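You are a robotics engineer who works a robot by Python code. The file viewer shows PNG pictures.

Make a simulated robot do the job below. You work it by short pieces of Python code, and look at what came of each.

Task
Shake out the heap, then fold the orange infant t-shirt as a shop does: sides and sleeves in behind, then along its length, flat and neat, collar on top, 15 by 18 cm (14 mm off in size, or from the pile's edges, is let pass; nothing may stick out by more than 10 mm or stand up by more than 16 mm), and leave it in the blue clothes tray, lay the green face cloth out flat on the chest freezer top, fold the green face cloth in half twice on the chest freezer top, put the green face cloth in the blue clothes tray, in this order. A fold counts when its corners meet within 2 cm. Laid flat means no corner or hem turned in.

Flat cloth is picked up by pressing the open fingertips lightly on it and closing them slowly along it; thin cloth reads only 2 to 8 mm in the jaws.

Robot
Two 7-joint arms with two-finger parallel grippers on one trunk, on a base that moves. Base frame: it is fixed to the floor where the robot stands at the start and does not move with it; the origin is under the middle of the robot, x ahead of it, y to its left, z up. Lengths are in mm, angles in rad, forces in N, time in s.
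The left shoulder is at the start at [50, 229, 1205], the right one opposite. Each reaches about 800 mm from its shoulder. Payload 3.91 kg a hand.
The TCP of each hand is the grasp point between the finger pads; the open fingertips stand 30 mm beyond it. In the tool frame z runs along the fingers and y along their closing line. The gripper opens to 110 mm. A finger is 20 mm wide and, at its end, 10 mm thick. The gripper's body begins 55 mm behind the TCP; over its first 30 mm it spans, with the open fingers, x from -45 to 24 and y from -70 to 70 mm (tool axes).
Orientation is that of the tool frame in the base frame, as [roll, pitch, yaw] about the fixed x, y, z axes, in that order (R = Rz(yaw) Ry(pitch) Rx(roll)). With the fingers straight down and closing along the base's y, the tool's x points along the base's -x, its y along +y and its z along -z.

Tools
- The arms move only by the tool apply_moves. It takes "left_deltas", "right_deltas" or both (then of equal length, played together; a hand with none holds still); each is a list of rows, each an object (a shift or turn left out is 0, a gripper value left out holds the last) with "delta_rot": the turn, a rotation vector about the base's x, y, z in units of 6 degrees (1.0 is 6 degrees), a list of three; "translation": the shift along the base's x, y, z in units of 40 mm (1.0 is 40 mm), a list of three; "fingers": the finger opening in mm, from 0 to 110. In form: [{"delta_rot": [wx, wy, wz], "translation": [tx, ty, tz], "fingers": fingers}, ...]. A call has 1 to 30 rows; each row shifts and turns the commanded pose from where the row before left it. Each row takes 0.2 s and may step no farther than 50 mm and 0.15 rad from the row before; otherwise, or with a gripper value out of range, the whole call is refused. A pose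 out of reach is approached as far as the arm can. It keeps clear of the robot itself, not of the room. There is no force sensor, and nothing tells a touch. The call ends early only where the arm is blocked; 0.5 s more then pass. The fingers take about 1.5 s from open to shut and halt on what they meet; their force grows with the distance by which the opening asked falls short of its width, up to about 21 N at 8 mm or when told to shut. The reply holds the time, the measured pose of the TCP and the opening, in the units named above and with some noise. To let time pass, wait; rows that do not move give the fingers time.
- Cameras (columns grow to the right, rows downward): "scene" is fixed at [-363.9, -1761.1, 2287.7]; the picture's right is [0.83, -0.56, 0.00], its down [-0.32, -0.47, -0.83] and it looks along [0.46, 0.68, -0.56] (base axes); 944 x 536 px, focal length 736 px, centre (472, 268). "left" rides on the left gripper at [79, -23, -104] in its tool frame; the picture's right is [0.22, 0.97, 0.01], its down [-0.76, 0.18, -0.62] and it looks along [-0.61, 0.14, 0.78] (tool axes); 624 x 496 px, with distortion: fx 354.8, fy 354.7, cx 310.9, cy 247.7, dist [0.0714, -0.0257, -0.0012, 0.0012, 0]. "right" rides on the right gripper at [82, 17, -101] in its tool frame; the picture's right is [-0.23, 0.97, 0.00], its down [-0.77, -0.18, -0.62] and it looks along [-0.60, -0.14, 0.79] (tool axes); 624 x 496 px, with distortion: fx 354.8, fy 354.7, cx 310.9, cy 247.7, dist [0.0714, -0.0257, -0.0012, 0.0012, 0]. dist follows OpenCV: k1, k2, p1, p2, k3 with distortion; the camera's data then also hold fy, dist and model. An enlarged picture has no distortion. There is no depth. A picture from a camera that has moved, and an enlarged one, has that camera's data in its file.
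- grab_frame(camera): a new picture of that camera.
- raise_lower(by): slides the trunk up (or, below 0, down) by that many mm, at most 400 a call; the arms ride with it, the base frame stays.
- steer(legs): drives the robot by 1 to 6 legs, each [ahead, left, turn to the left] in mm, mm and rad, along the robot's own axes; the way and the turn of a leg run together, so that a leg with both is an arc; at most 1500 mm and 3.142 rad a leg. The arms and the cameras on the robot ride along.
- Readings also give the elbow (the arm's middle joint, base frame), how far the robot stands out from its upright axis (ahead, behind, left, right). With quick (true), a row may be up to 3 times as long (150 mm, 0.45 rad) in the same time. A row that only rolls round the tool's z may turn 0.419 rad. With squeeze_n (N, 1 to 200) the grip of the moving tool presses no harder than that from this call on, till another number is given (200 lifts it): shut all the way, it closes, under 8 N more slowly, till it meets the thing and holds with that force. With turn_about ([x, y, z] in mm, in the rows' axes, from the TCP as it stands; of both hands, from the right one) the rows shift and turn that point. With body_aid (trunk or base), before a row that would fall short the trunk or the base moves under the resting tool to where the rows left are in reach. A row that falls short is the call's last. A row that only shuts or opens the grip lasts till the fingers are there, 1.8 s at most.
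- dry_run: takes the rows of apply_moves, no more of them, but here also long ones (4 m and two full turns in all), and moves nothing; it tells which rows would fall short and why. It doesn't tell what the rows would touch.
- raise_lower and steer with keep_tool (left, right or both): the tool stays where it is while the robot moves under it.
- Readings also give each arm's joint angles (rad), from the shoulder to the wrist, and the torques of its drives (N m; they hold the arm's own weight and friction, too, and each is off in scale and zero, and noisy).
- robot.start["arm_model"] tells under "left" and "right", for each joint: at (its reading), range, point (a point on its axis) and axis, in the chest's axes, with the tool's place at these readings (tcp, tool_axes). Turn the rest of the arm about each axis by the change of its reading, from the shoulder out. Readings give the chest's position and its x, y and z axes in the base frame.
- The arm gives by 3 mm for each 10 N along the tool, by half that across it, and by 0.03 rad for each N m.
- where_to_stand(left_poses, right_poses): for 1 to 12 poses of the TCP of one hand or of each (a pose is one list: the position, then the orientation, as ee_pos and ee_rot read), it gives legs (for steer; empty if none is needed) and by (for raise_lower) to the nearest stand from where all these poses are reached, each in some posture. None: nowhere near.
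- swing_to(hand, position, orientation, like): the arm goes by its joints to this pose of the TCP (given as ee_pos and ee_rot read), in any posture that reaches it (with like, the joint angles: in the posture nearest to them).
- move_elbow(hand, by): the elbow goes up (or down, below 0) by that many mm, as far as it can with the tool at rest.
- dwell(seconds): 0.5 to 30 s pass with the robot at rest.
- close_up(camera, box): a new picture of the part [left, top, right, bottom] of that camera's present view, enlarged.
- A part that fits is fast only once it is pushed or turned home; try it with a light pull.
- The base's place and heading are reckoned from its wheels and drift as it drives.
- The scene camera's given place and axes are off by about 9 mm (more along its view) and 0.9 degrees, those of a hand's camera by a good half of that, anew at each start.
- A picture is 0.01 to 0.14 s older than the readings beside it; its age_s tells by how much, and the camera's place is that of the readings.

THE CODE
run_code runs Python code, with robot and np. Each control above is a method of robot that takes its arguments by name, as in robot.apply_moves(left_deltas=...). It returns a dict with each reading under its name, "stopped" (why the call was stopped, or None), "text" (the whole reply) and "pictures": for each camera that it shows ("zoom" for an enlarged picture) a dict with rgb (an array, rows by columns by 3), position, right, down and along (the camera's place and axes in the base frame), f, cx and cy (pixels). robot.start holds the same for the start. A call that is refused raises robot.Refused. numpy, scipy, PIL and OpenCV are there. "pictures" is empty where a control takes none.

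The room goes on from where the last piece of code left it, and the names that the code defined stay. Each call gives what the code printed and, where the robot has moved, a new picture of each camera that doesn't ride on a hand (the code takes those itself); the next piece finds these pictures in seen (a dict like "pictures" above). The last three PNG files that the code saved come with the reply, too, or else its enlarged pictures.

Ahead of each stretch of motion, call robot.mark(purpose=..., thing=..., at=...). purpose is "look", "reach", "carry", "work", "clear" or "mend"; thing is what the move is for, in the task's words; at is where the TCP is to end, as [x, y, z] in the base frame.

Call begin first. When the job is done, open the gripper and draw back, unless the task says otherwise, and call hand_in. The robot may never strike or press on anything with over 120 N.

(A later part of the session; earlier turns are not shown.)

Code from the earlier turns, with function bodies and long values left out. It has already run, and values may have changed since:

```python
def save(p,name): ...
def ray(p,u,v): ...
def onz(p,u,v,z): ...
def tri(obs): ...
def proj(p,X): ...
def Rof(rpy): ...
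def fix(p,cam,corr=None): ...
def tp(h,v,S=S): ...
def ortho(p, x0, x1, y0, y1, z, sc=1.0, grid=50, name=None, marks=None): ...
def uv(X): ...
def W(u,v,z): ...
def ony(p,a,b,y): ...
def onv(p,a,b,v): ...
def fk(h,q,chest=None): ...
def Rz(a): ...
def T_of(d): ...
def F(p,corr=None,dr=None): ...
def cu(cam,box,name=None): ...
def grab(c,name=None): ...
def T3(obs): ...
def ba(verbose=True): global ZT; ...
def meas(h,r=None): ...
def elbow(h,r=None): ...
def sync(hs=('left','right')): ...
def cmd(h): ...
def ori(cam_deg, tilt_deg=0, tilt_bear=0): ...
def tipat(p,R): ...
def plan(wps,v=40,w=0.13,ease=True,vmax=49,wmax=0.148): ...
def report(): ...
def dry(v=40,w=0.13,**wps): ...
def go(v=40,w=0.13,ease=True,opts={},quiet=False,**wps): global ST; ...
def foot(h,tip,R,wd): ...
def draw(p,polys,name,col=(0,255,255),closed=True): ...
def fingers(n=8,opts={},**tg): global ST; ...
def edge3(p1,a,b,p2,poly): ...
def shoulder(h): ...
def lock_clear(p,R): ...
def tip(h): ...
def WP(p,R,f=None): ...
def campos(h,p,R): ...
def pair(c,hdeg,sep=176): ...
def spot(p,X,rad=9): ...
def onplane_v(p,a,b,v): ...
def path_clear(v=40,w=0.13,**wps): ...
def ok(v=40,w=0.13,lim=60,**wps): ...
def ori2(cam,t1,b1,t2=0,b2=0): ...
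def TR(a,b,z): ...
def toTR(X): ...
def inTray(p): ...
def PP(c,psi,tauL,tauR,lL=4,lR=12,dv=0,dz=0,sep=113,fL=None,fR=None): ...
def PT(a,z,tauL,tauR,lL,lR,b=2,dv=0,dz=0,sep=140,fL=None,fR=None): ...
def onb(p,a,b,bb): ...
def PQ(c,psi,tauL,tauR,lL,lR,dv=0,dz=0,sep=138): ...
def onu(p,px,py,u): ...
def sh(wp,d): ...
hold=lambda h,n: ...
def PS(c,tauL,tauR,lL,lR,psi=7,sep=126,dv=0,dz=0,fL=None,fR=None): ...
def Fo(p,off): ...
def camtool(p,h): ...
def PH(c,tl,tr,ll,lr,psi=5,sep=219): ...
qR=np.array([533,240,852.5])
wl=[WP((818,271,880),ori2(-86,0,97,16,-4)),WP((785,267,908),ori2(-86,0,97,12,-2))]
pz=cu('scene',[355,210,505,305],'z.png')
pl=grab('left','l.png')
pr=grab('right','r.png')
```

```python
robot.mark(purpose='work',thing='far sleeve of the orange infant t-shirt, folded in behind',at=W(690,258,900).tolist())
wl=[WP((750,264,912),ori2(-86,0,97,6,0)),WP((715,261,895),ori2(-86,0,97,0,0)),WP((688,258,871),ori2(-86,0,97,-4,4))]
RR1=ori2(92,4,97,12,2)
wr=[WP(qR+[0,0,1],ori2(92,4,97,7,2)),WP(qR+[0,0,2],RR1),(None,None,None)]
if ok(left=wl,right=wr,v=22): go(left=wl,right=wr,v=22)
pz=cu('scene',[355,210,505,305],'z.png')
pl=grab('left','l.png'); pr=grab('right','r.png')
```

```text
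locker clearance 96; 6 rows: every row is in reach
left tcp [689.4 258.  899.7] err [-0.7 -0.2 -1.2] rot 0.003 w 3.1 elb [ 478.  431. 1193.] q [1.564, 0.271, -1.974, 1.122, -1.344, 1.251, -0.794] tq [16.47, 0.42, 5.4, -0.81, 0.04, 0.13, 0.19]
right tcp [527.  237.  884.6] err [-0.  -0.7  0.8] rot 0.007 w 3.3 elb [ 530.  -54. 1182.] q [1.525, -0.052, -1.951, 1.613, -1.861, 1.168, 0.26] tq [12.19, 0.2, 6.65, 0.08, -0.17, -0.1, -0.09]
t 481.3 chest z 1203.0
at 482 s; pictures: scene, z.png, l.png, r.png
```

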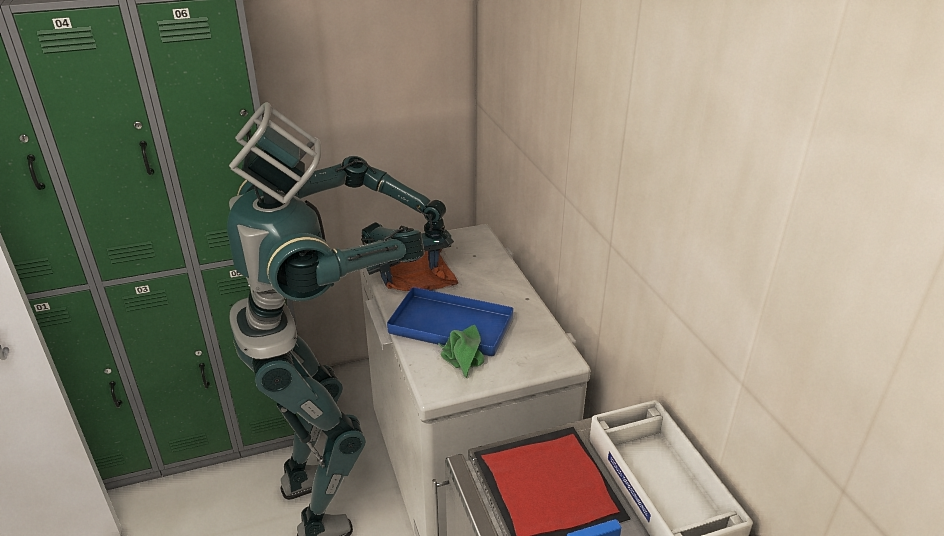

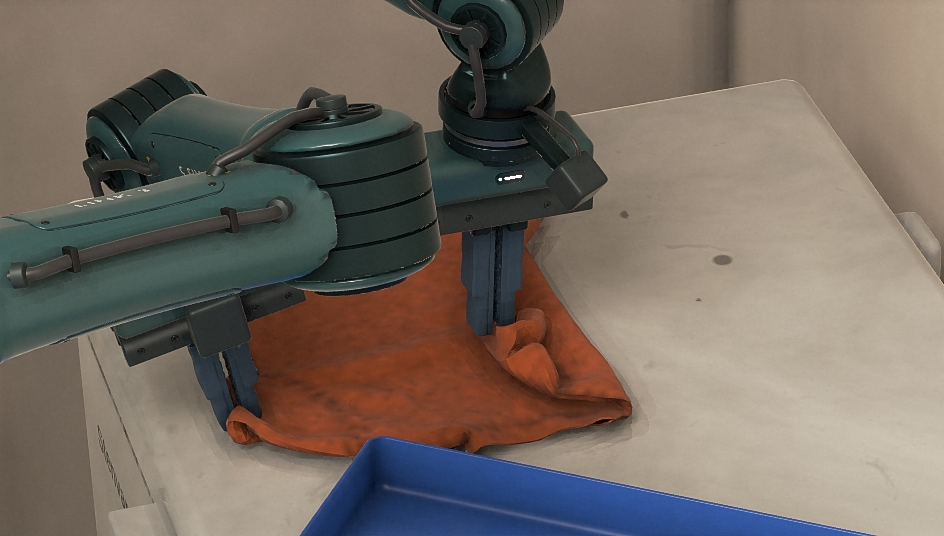

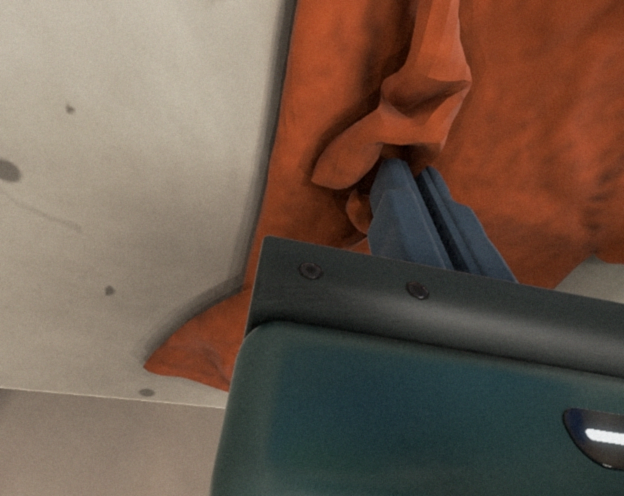

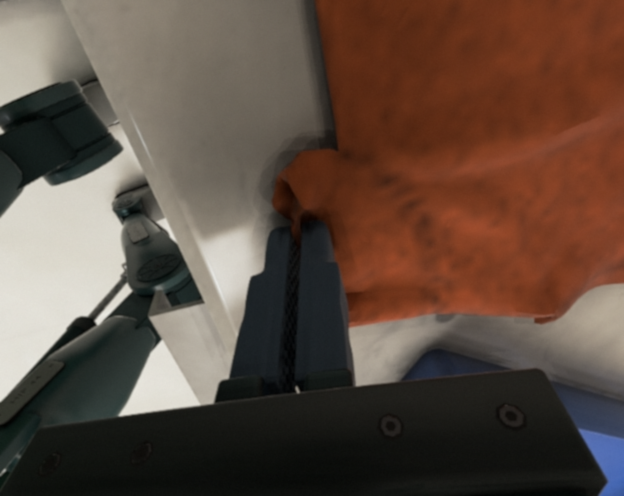

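```python
pz2=cu('scene',[415,240,485,300],'z2.png')
a=ortho(F(pl),600,860,150,530,855,2.0,grid=25,name='ol.png')
ortho(F(pz),480,900,100,540,853,1.6,name='os.png');
```

```text
at 482 s; pictures: z2.png, ol.png, os.png
```

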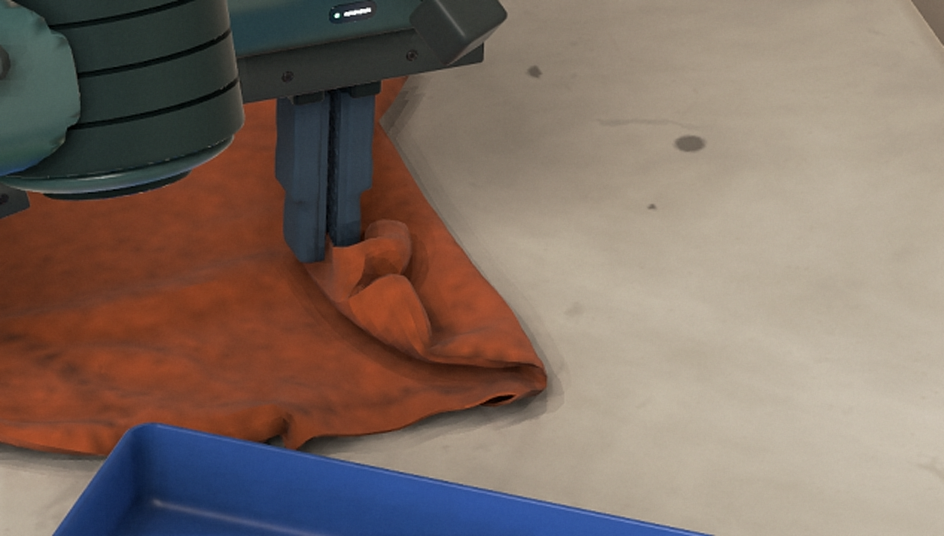

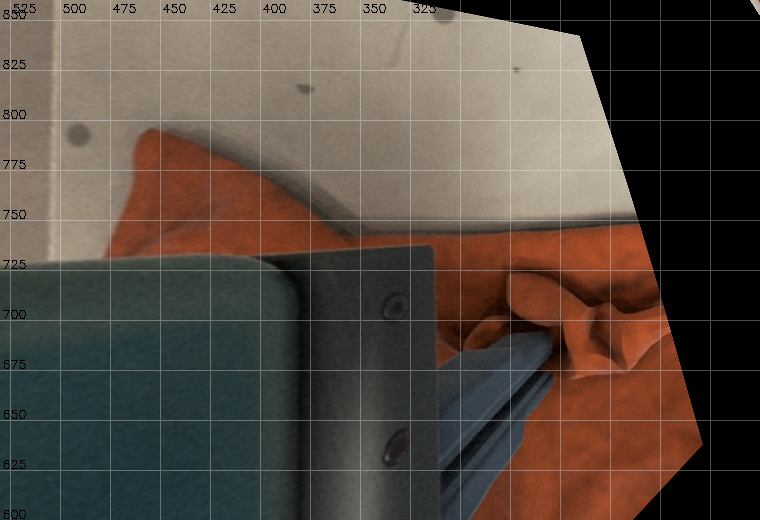

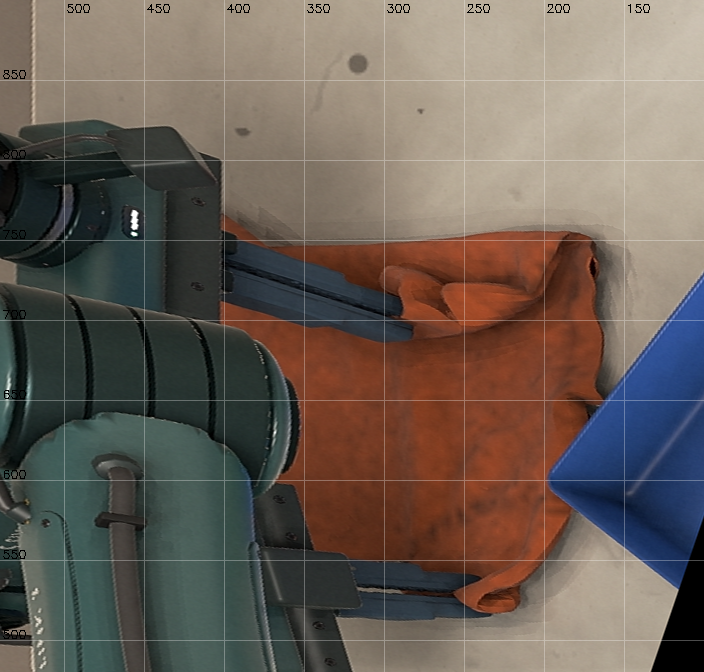

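```python
robot.mark(purpose='clear',thing='far sleeve of the orange infant t-shirt',at=W(700,262,965).tolist())
wl=[WP((677,257,868),ori2(-86,0,97,-8,4),26),WP((672,257,885),ori2(-86,0,97,-10,4),32),WP((700,262,935),ori2(-86,0,97,-6,4),36)]
if ok(left=wl,v=[7,14,30]): go(left=wl,v=[7,14,30])
pz=cu('scene',[355,210,505,305],'z.png')
pz2=cu('scene',[415,240,485,300],'z2.png')
pl=grab('left','l.png'); pr=grab('right')
```

```text
locker clearance 96; 6 rows: every row is in reach
left tcp [702.  261.9 964.3] err [-1.1 -0.4 -0.5] rot 0.007 w 35.4 elb [ 479.  429. 1220.] q [1.649, 0.265, -1.911, 1.065, -1.272, 1.401, -0.852] tq [16.53, -0.2, 5.48, -1.4, 0.01, 0.06, 0.12]
right tcp [526.7 237.1 884.7] err [-0.3 -0.6  0.9] rot 0.007 w 3.3 elb [ 530.  -54. 1182.] q [1.525, -0.052, -1.951, 1.613, -1.861, 1.168, 0.26] tq [12.17, -0.12, 6.55, 0.03, -0.16, -0.12, -0.12]
t 483.4 chest z 1203.0
at 483 s; pictures: scene, z.png, z2.png, l.png
```

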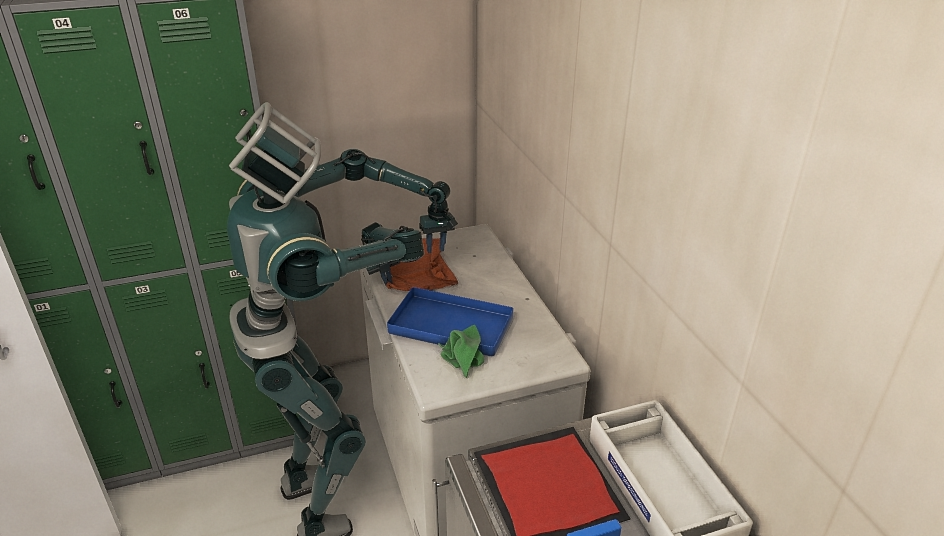

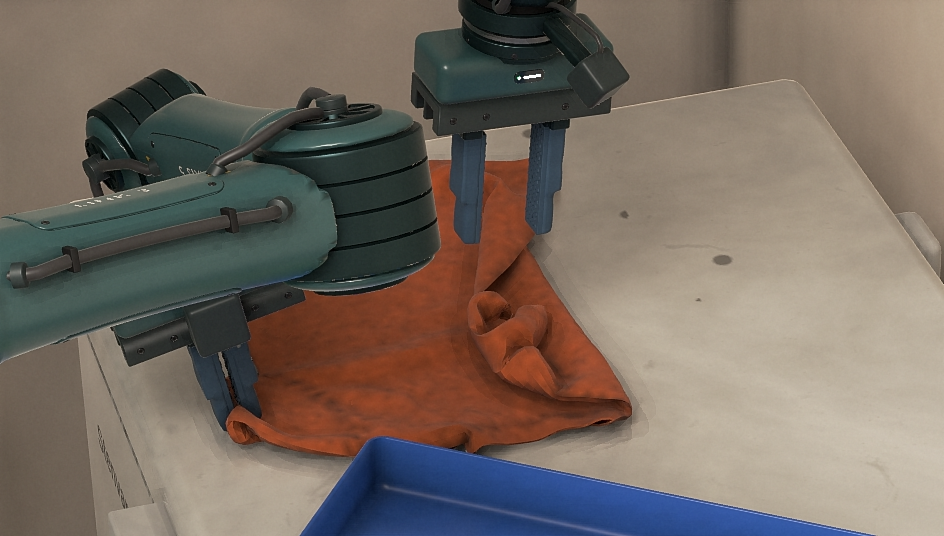

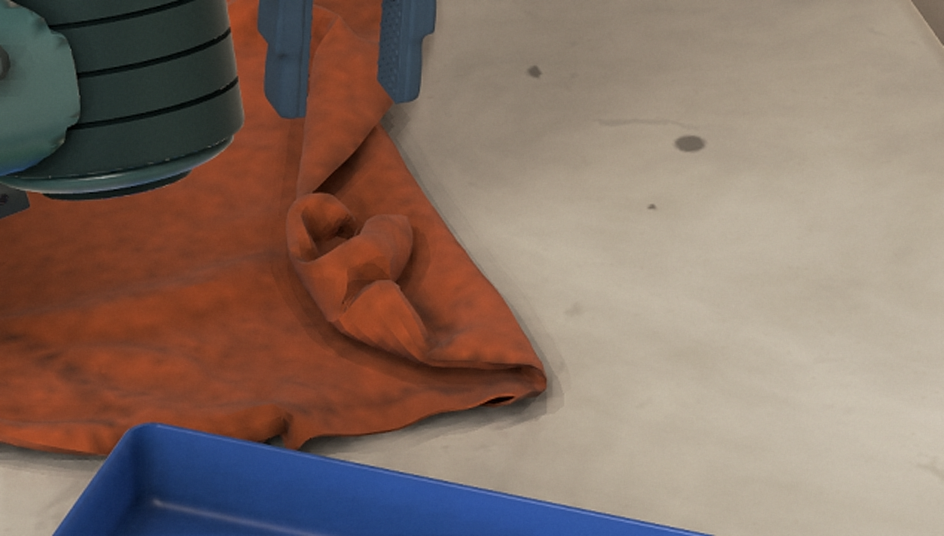

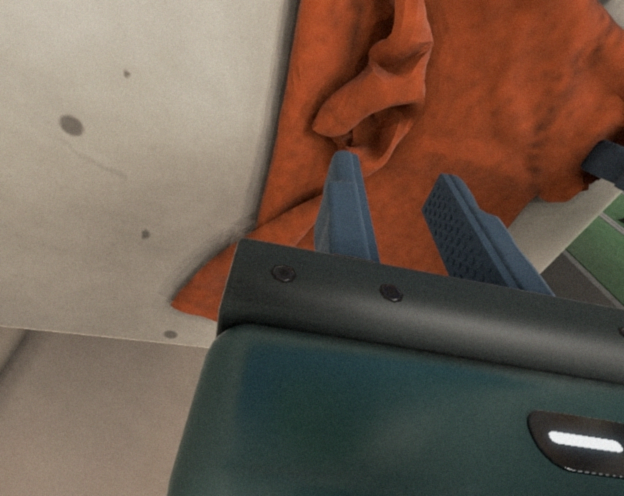

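```python
pl2=cu('left',[270,0,490,220],'l2.png')
pz3=cu('scene',[423,250,463,282],'z3.png')
a=ortho(F(pl),620,800,180,400,868,3.6,grid=20,name='ol.png')
```

```text
at 483 s; pictures: l2.png, z3.png, ol.png
```

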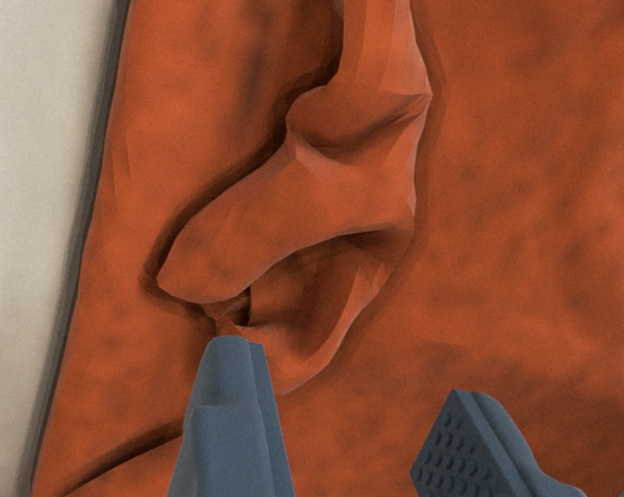

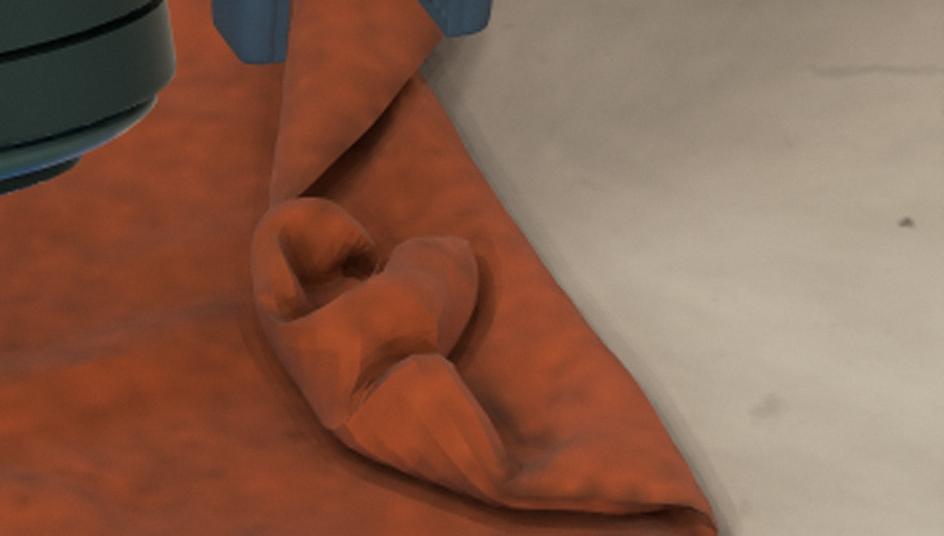

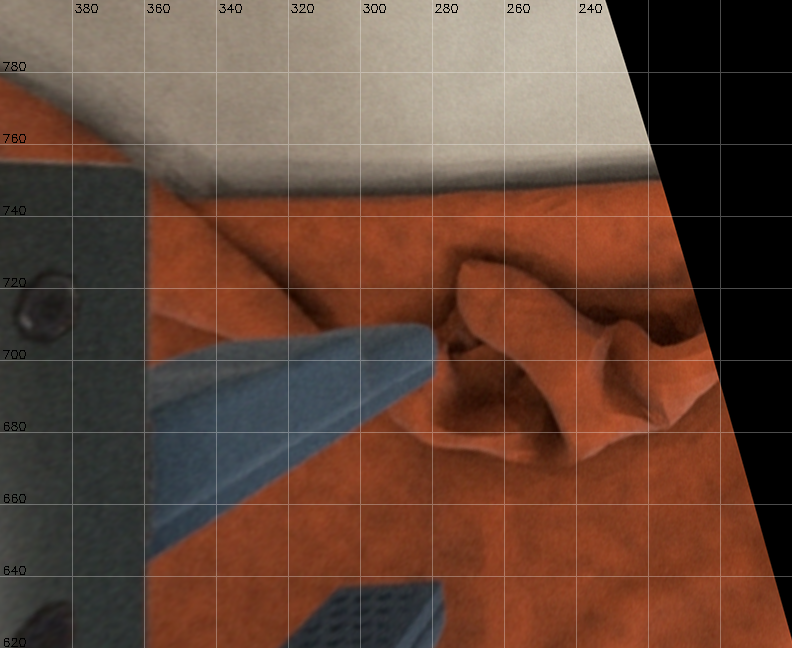

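```python
print('tip',T3([(pl2,158,282),(pz3,470,242)]))
print('ridge',T3([(pl2,297,137),(pz3,438,354)]))
print('in corner',T3([(pl2,430,95),(pz3,335,430)]))
print('in corner2',T3([(pl2,413,232),(pz3,275,322)]))
print('fold corner',T3([(pl,258,222),(pz3,415,75)]))
print('dot',T3([(pl,126,74),(pz3,906,221)]))
```

```text
tip (array([728.1, 268.6, 874.7]), [0.4, 0.4])
ridge (array([708.6, 229.6, 874.4]), [0.1, 0.1])
in corner (array([681.6, 214.6, 870. ]), [0.7, 0.7])
in corner2 (array([676.4, 239.8, 882.5]), [1.1, 1.1])
fold corner (array([741.3, 346.8, 866.3]), [2.9, 2.9])
dot (array([829.4, 275.6, 854.3]), [1.1, 1.1])
at 483 s; pictures: none, as the robot has not moved
```

```python
RT=ori2(-122,0,97,0,0); qT=np.array([717,261,865.])
draw(pl2,foot('left',qT,RT,36),'d1.png')
draw(pz3,foot('left',qT,RT,36),'d2.png')
ok(left=[WP(qT+[-2,0,30],RT,36),WP(qT,RT,36)],v=22)
```

```text
locker clearance 97; 8 rows: every row is in reach
at 483 s; pictures: scene, d1.png, d2.png
```

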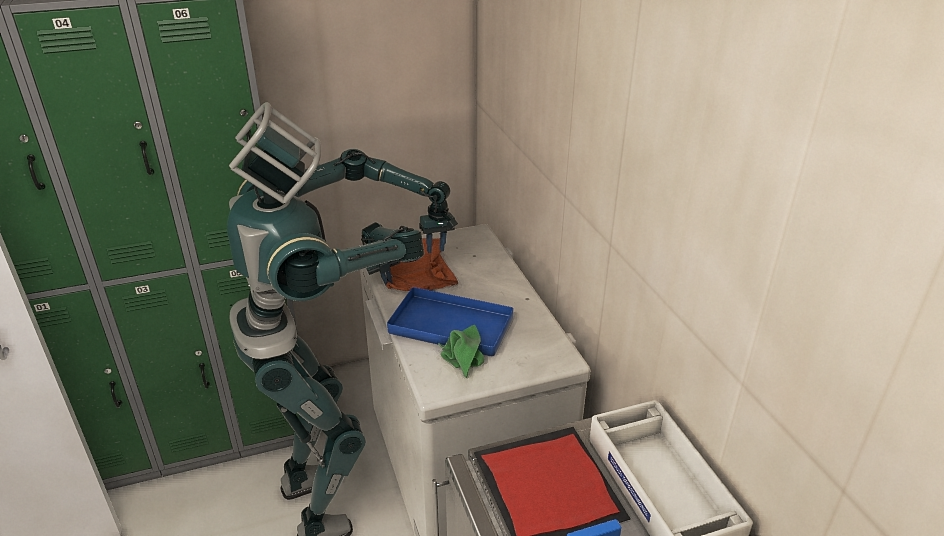

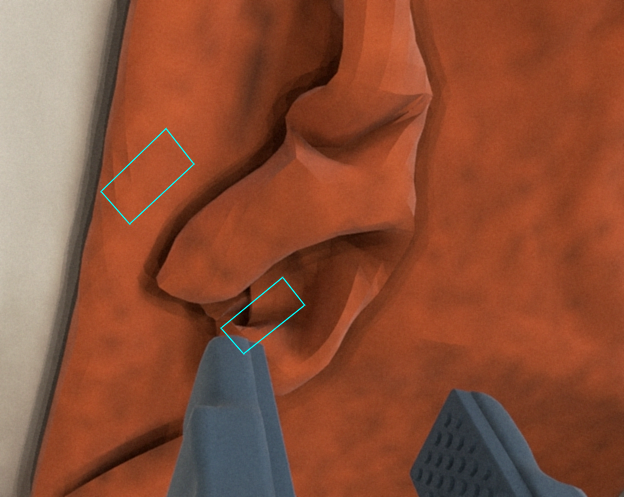

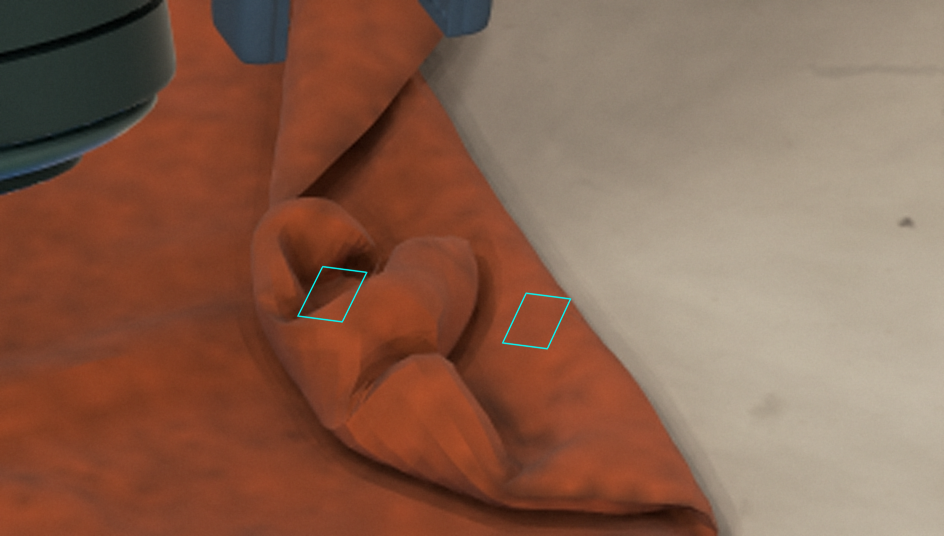

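```python
qT=np.array([716,262,865.])
robot.mark(purpose='reach',thing='far sleeve tip of the orange infant t-shirt',at=W(*tipat(qT,RT)).tolist())
go(left=[WP(qT+[-2,0,30],RT,33),WP(qT,RT,33)],v=[30,14])
fingers(7,left=0)
pz3=cu('scene',[415,240,485,300],'z3.png')
pl=grab('left','l.png')
```

```text
left tcp [715.3 261.5 894.4] err [-0.7 -0.5 -0.6] rot 0.008 w 33.7 elb [ 480.  423. 1182.] q [1.522, 0.244, -1.93, 1.026, -1.408, 1.225, -1.464] tq [15.91, 0.8, 4.89, -1.21, -0.17, -0.1, 0.17]
right tcp [526.8 237.  884.8] err [-0.3 -0.7  1. ] rot 0.007 w 3.3 elb [ 530.  -54. 1182.] q [1.525, -0.052, -1.951, 1.613, -1.862, 1.168, 0.26] tq [11.97, 0.01, 6.52, 0.09, -0.18, -0.17, -0.12]
t 485.6 chest z 1203.5
left tcp [715.  261.6 894.2] err [-1.  -0.4 -0.8] rot 0.008 w 3.7 elb [ 480.  423. 1182.] q [1.522, 0.244, -1.93, 1.028, -1.408, 1.223, -1.463] tq [16.34, -0.13, 5.13, -1.3, -0.06, 0.05, 0.11]
right tcp [526.8 237.  884.8] err [-0.3 -0.7  1. ] rot 0.007 w 3.3 elb [ 530.  -54. 1182.] q [1.525, -0.052, -1.951, 1.613, -1.862, 1.168, 0.26] tq [12.1, -0.11, 6.54, 0.05, -0.18, -0.16, -0.12]
t 492.8 chest z 1203.4
at 493 s; pictures: scene, z3.png, l.png
```

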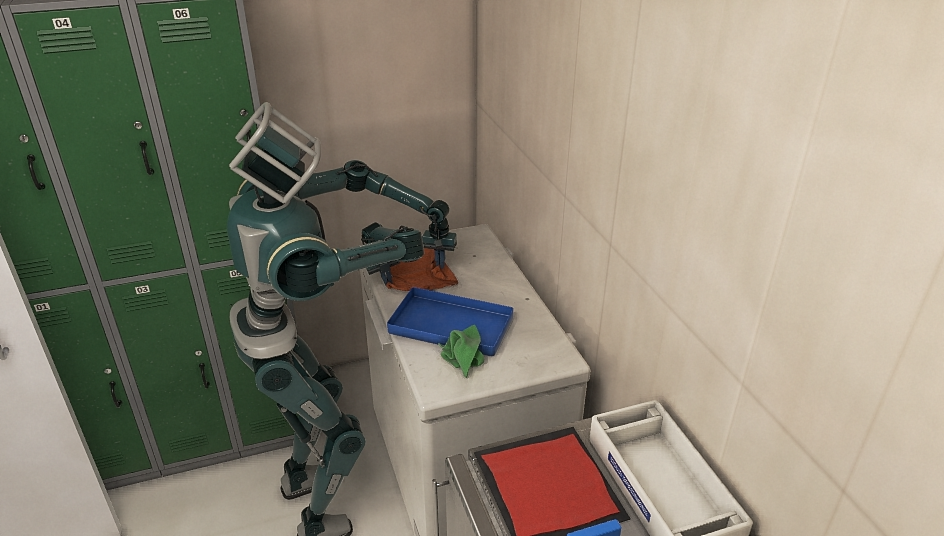

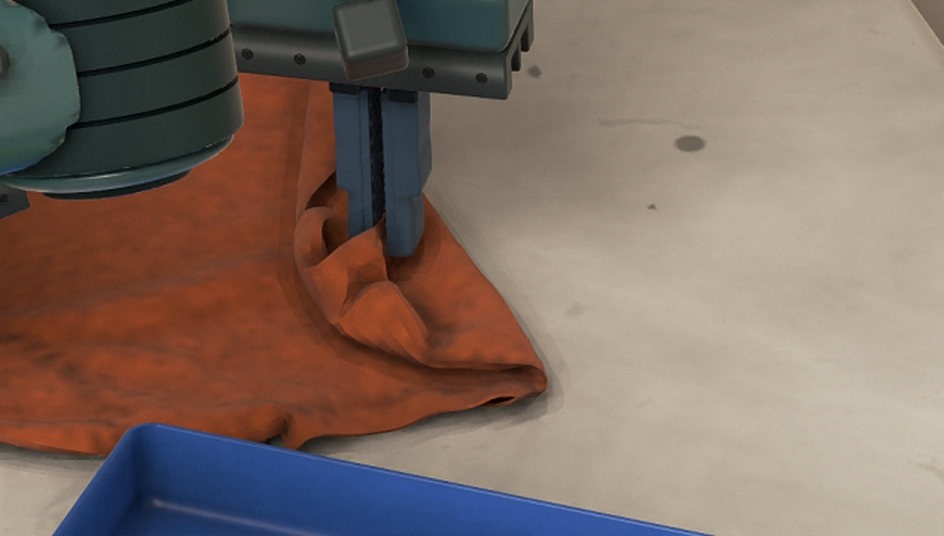

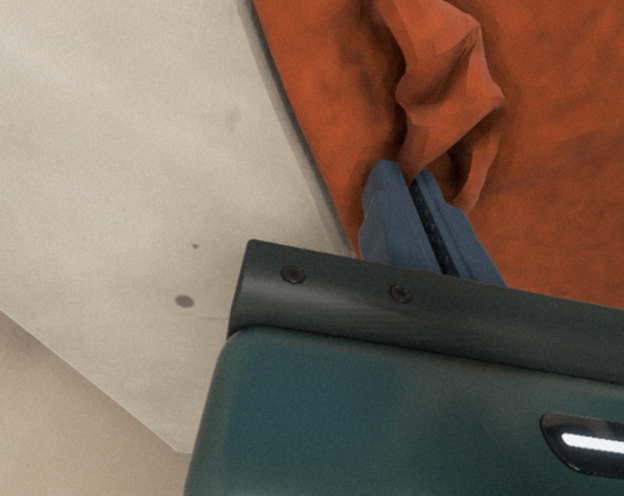

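```python
robot.mark(purpose='work',thing='far sleeve of the orange infant t-shirt, laid flat behind',at=W(665,258,910).tolist())
wl=[WP((706,262,886),ori2(-118,0,97,-4,4)),WP((680,260,896),ori2(-110,0,97,-12,4)),WP((652,258,882),ori2(-104,0,97,-22,4))]
if ok(left=wl,v=18): go(left=wl,v=18)
pz3=cu('scene',[400,235,480,300],'z3.png')
pl=grab('left','l.png')
a=ortho(F(pl),580,800,150,400,860,3,grid=20,name='ol.png')
```

```text
locker clearance 98; 6 rows: every row is in reach
left tcp [662.6 258.4 909.1] err [-0.6 -0.4 -0.7] rot 0.004 w 3.7 elb [ 484.  407. 1174.] q [1.494, 0.19, -1.894, 0.887, -1.182, 1.567, -1.264] tq [16.6, 0.41, 4.53, -1.03, 0.09, 0.23, 0.11]
right tcp [526.8 237.  884.8] err [-0.3 -0.7  1. ] rot 0.007 w 3.3 elb [ 530.  -54. 1182.] q [1.525, -0.052, -1.951, 1.613, -1.862, 1.168, 0.26] tq [11.96, -0.01, 6.55, 0.09, -0.17, -0.18, -0.13]
t 494.5 chest z 1203.5
at 495 s; pictures: scene, z3.png, l.png, ol.png
```

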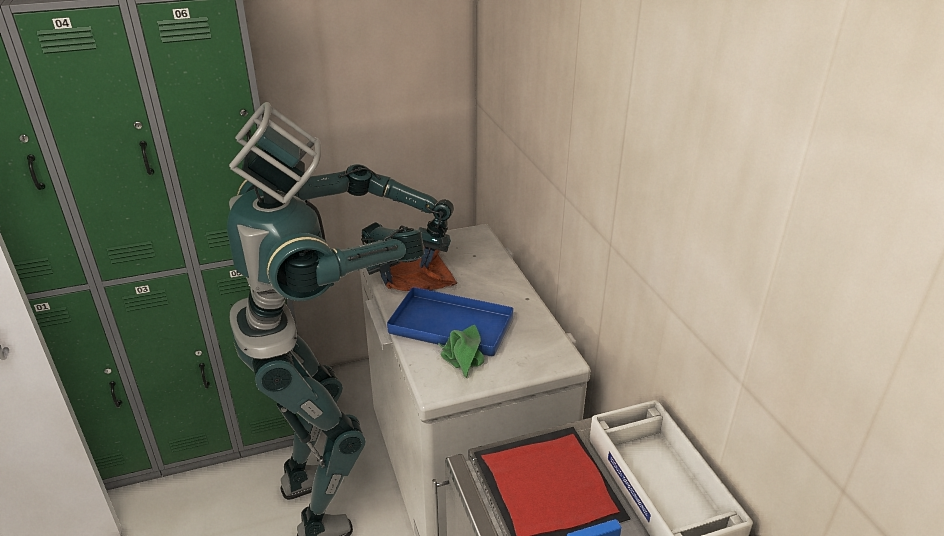

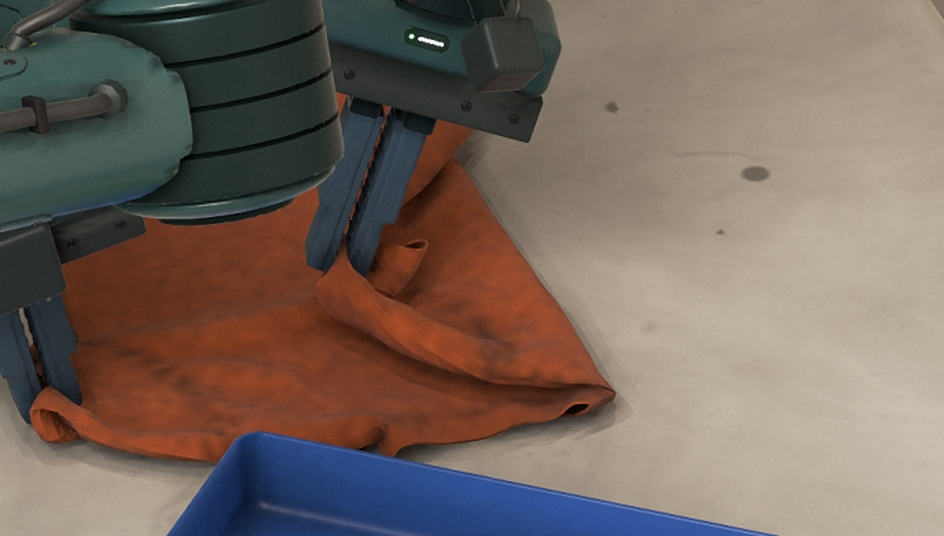

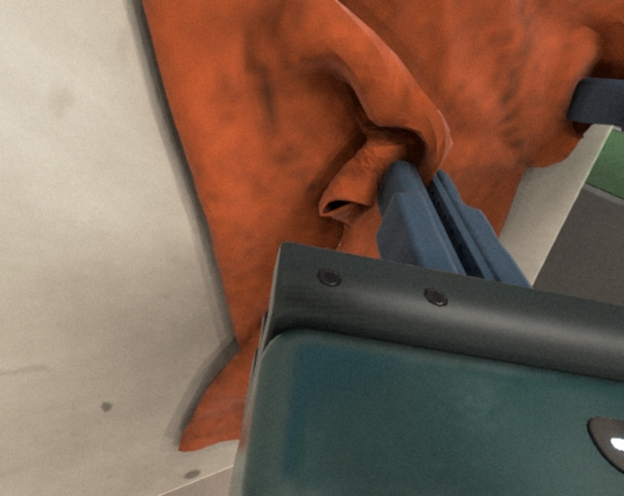

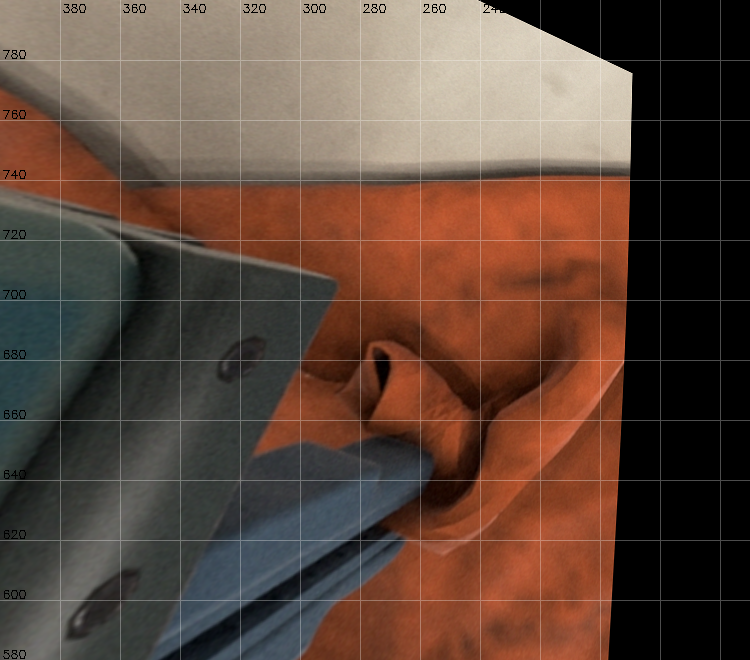

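```python
robot.mark(purpose='clear',thing='far sleeve of the orange infant t-shirt',at=W(720,290,965).tolist())
wl=[WP((652,258,867),ori2(-104,0,97,-24,4),0),WP((650,258,868),ori2(-104,0,97,-24,4),22),WP((660,260,893),ori2(-102,0,97,-22,4),30),WP((715,285,940),ori2(-92,0,97,-8,4),36)]
if ok(left=wl,v=[14,1,16,30]): go(left=wl,v=[14,1,16,30])
pz3=cu('scene',[380,230,480,300],'z3.png')
pl=grab('left','l.png')
a=ortho(F(pl),520,800,150,450,860,2.4,grid=20,name='ol.png')
```

```text
locker clearance 99; 9 rows: every row is in reach
left tcp [718.6 284.8 969.5] err [-0.5 -0.5 -0.2] rot 0.008 w 35.2 elb [ 481.  420. 1218.] q [1.642, 0.236, -1.927, 0.908, -1.222, 1.459, -1.082] tq [17.04, 0.59, 4.91, -1.66, -0.05, -0.01, 0.14]
right tcp [526.8 237.  884.8] err [-0.3 -0.7  1. ] rot 0.007 w 3.3 elb [ 530.  -54. 1181.] q [1.525, -0.052, -1.951, 1.613, -1.861, 1.168, 0.26] tq [11.97, -0.02, 6.54, 0.07, -0.17, -0.16, -0.12]
t 496.8 chest z 1202.7
at 497 s; pictures: scene, z3.png, l.png, ol.png
```

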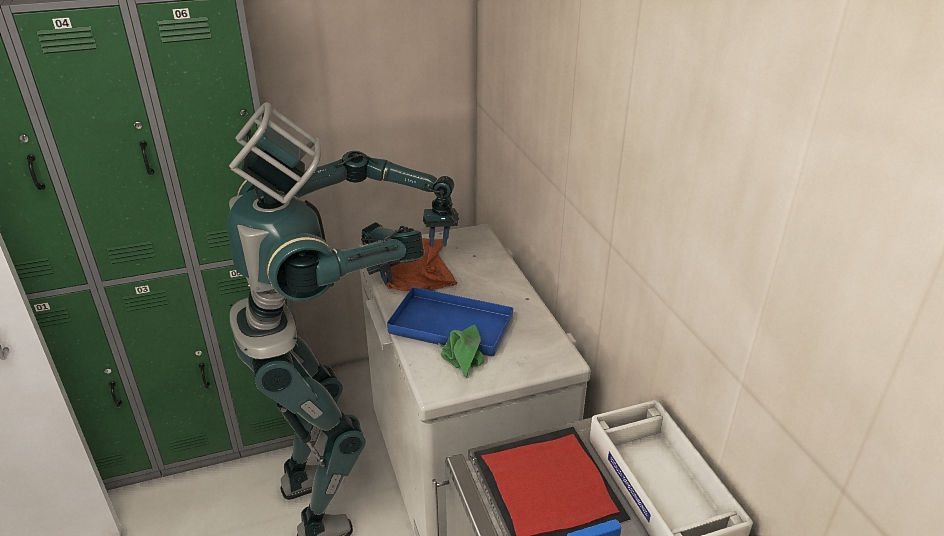

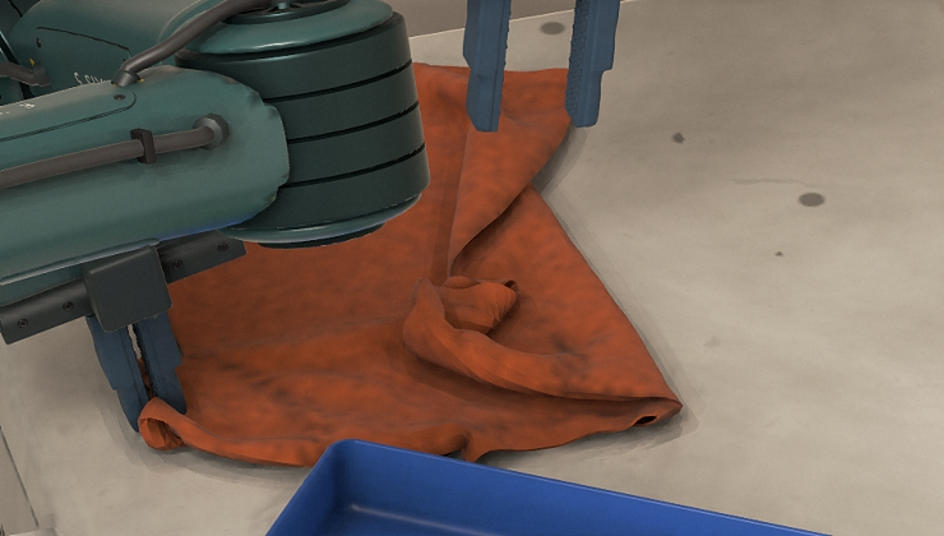

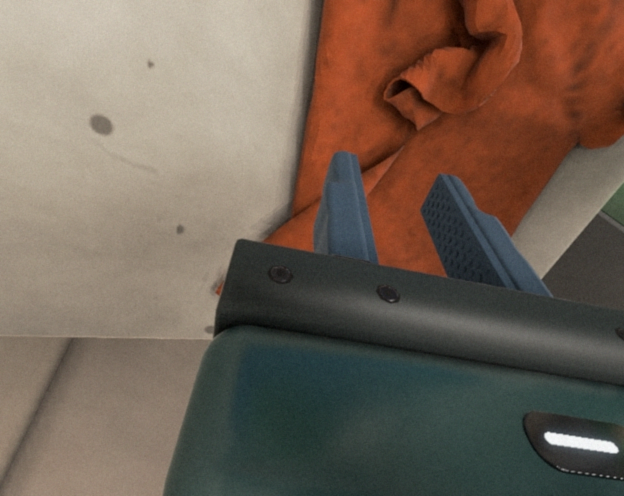

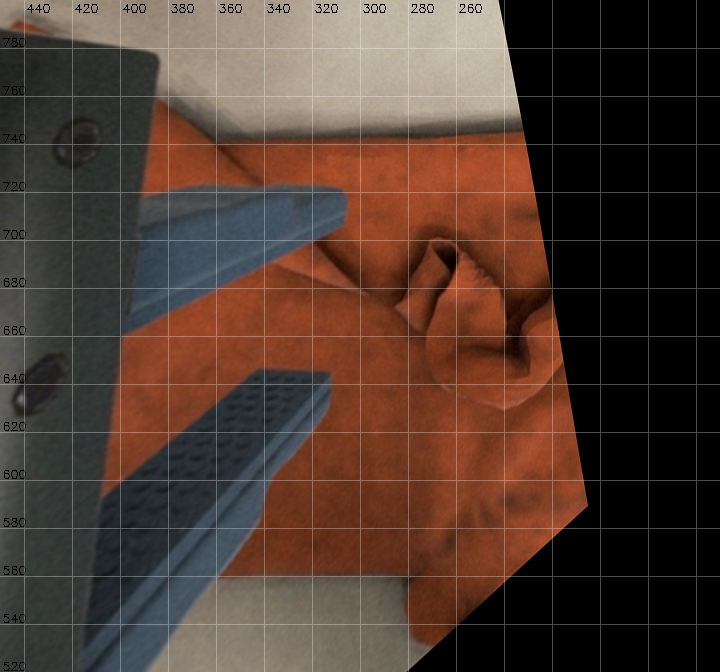

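```python
pl2=cu('left',[340,0,560,180],'l2.png')
pz4=cu('scene',[413,255,455,287],'z3.png')
pr=grab('right','r.png')
```

```text
at 497 s; pictures: l2.png, z3.png, r.png
```

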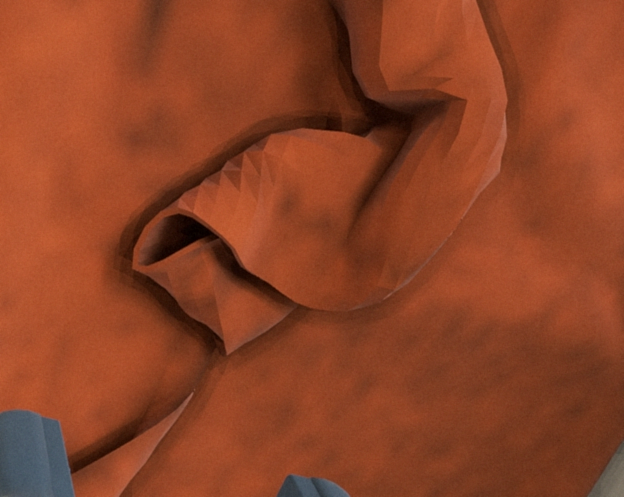

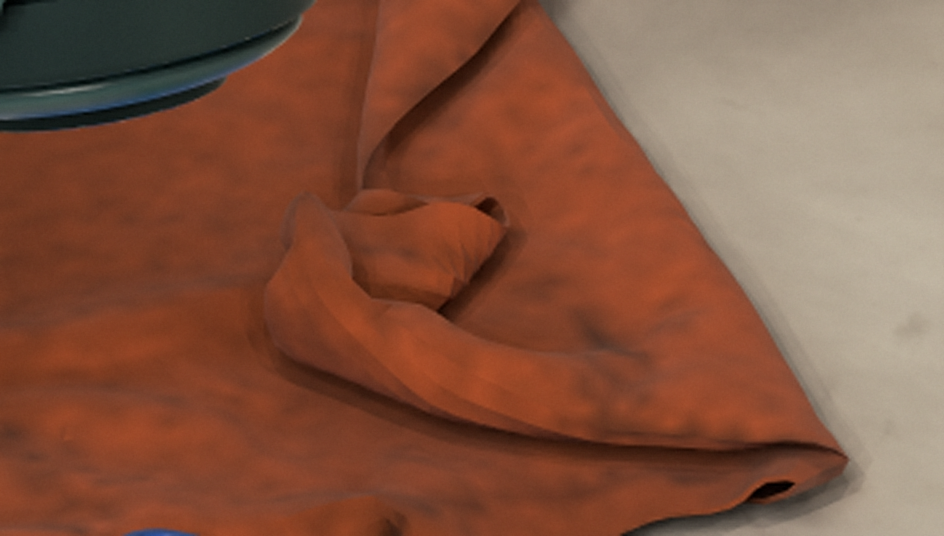

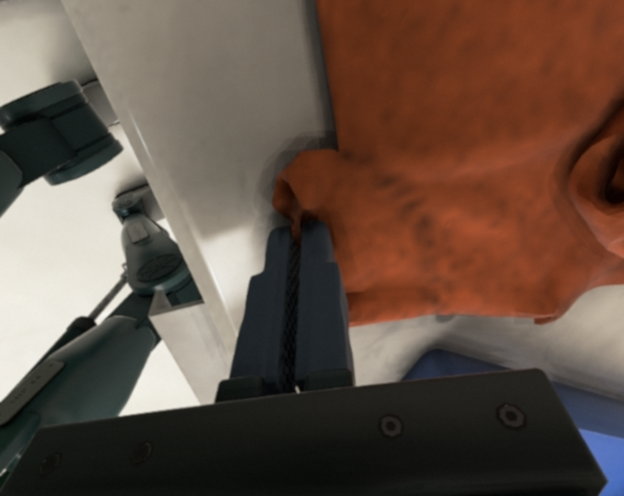

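```python
print('cuff hole',T3([(pl2,134,266),(pz4,492,196)]))
print('peak',T3([(pl2,465,99),(pz4,310,197)]))
print('ridge',T3([(pl2,383,80),(pz4,352,262)]))
print('armpit',T3([(pl2,194,393),(pz4,360,190)]))
print('cuff c',T3([(pl2,227,354),(pz4,365,190)]))
print('edge',T3([(pl2,505,135),(pz4,266,290)]))
for px in [(845,460),(770,490),(395,520)]: print(onz(F(pz4),*px,857))
ortho(F(pz3),500,820,130,500,856,2.2,grid=20,name='os.png');
```

```text
cuff hole (array([701.8, 269.6, 870. ]), [1.8, 1.8])
peak (array([657.8, 232.6, 897.1]), [9.4, 9.4])
ridge (array([665.5, 232.7, 880.2]), [7.9, 7.9])
armpit (array([677.3, 295.1, 861.8]), [0.1, 0.1])
cuff c (array([676. , 283.5, 868.9]), [0.6, 0.6])
edge (array([642.3, 234.2, 879.7]), [3.0, 3.0])
[748.04762193 168.73955525 857.        ]
[729.58052203 163.27712123 857.        ]
[651.36152813 178.27275904 857.        ]
at 497 s; pictures: os.png
```

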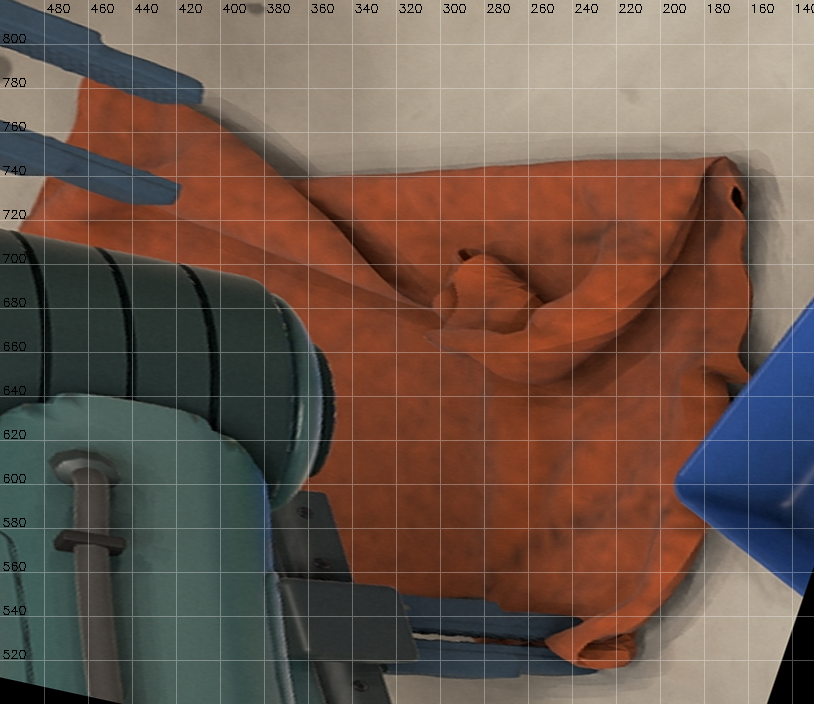

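```python
RT=ori2(-86,0,97,0,0); qT=np.array([693,264,864.])
draw(pl2,foot('left',qT,RT,34),'d1.png')
robot.mark(purpose='mend',thing='far sleeve cuff of the orange infant t-shirt',at=W(*tipat(qT,RT)).tolist())
wl=[WP(qT+[2,3,30],RT,34),WP(qT,RT,34)]
if ok(left=wl,v=[30,14]):
    go(left=wl,v=[30,14],quiet=True)
    fingers(7,left=0)
pz3=cu('scene',[400,235,480,300],'z3.png')
pl=grab('left','l.png')
```

```text
locker clearance 92; 5 rows: every row is in reach
left tcp [692.1 263.3 893.2] err [-0.9 -0.7 -0.8] rot 0.007 w 1.3 elb [ 474.  440. 1196.] q [1.578, 0.3, -2.007, 1.189, -1.395, 1.166, -0.749] tq [15.91, 0.15, 5.6, -1.44, -0.06, 0.02, 0.12]
right tcp [526.8 237.  884.8] err [-0.3 -0.7  1. ] rot 0.007 w 3.3 elb [ 530.  -54. 1181.] q [1.525, -0.052, -1.951, 1.613, -1.861, 1.168, 0.26] tq [12.01, -0.11, 6.57, 0.02, -0.17, -0.17, -0.13]
t 501.6 chest z 1202.7
at 502 s; pictures: scene, d1.png, z3.png, l.png
```

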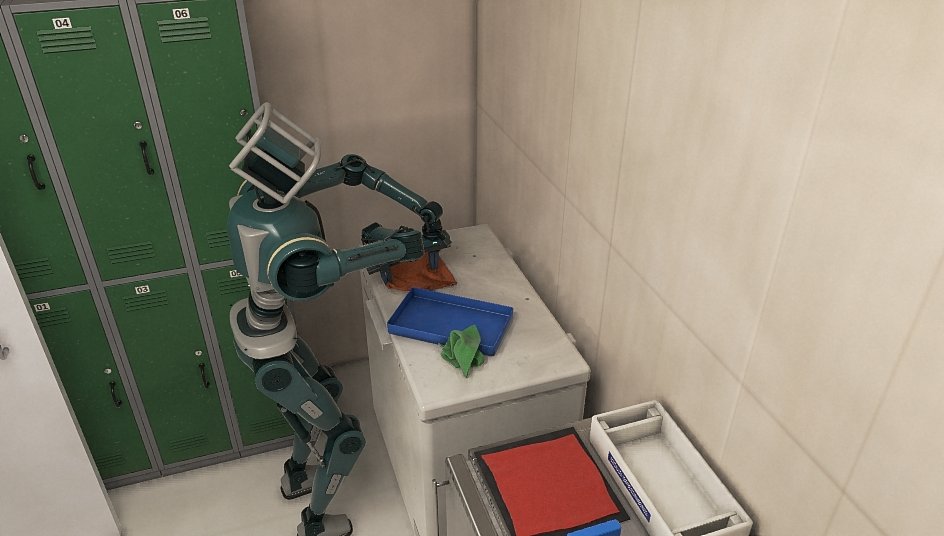

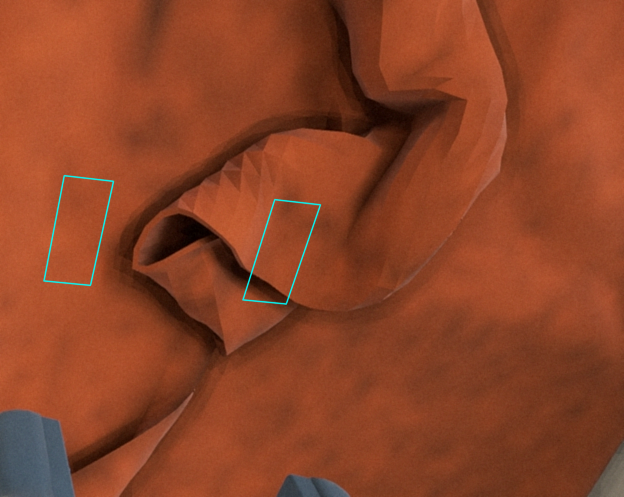

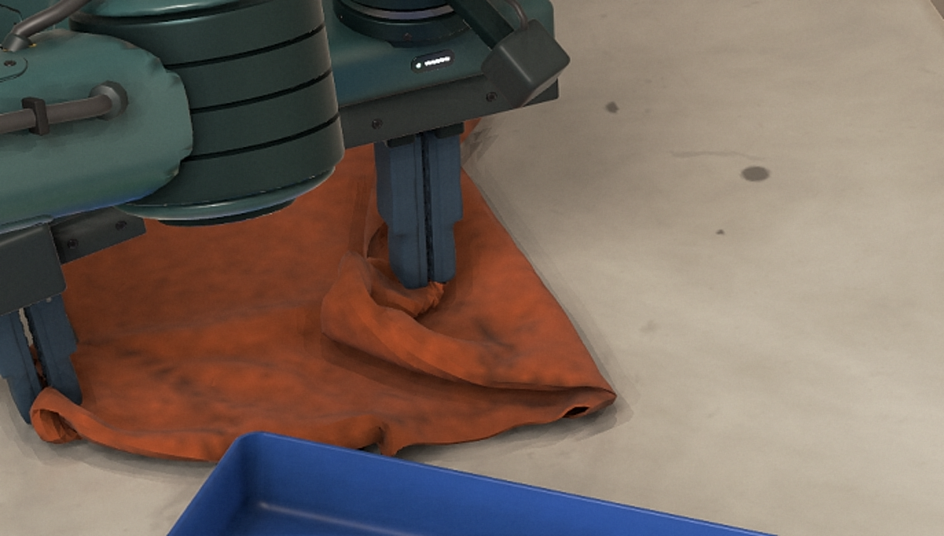

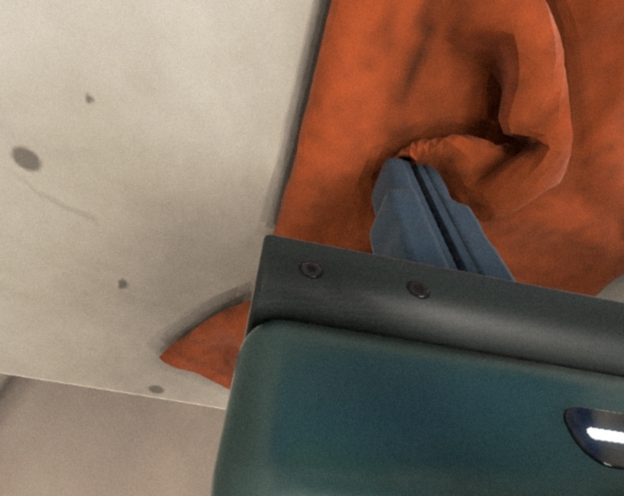

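```python
go(left=[WP((700,266,895),RT)],v=12)
pz3=cu('scene',[400,235,480,300],'z3.png')
pl=grab('left','l.png')
```

```text
left tcp [698.9 265.1 924.1] err [-1.1 -0.9 -0.9] rot 0.007 w 1.3 elb [ 474.  442. 1211.] q [1.625, 0.307, -1.979, 1.187, -1.368, 1.222, -0.766] tq [16.49, 0.71, 5.62, -1.99, -0.02, 0.08, 0.03]
right tcp [526.8 236.9 884.8] err [-0.2 -0.8  1. ] rot 0.007 w 3.3 elb [ 530.  -54. 1181.] q [1.525, -0.052, -1.951, 1.613, -1.861, 1.168, 0.26] tq [12.06, -0.03, 6.56, 0.12, -0.18, -0.17, -0.12]
t 507.4 chest z 1202.7
at 508 s; pictures: scene, z3.png, l.png
```

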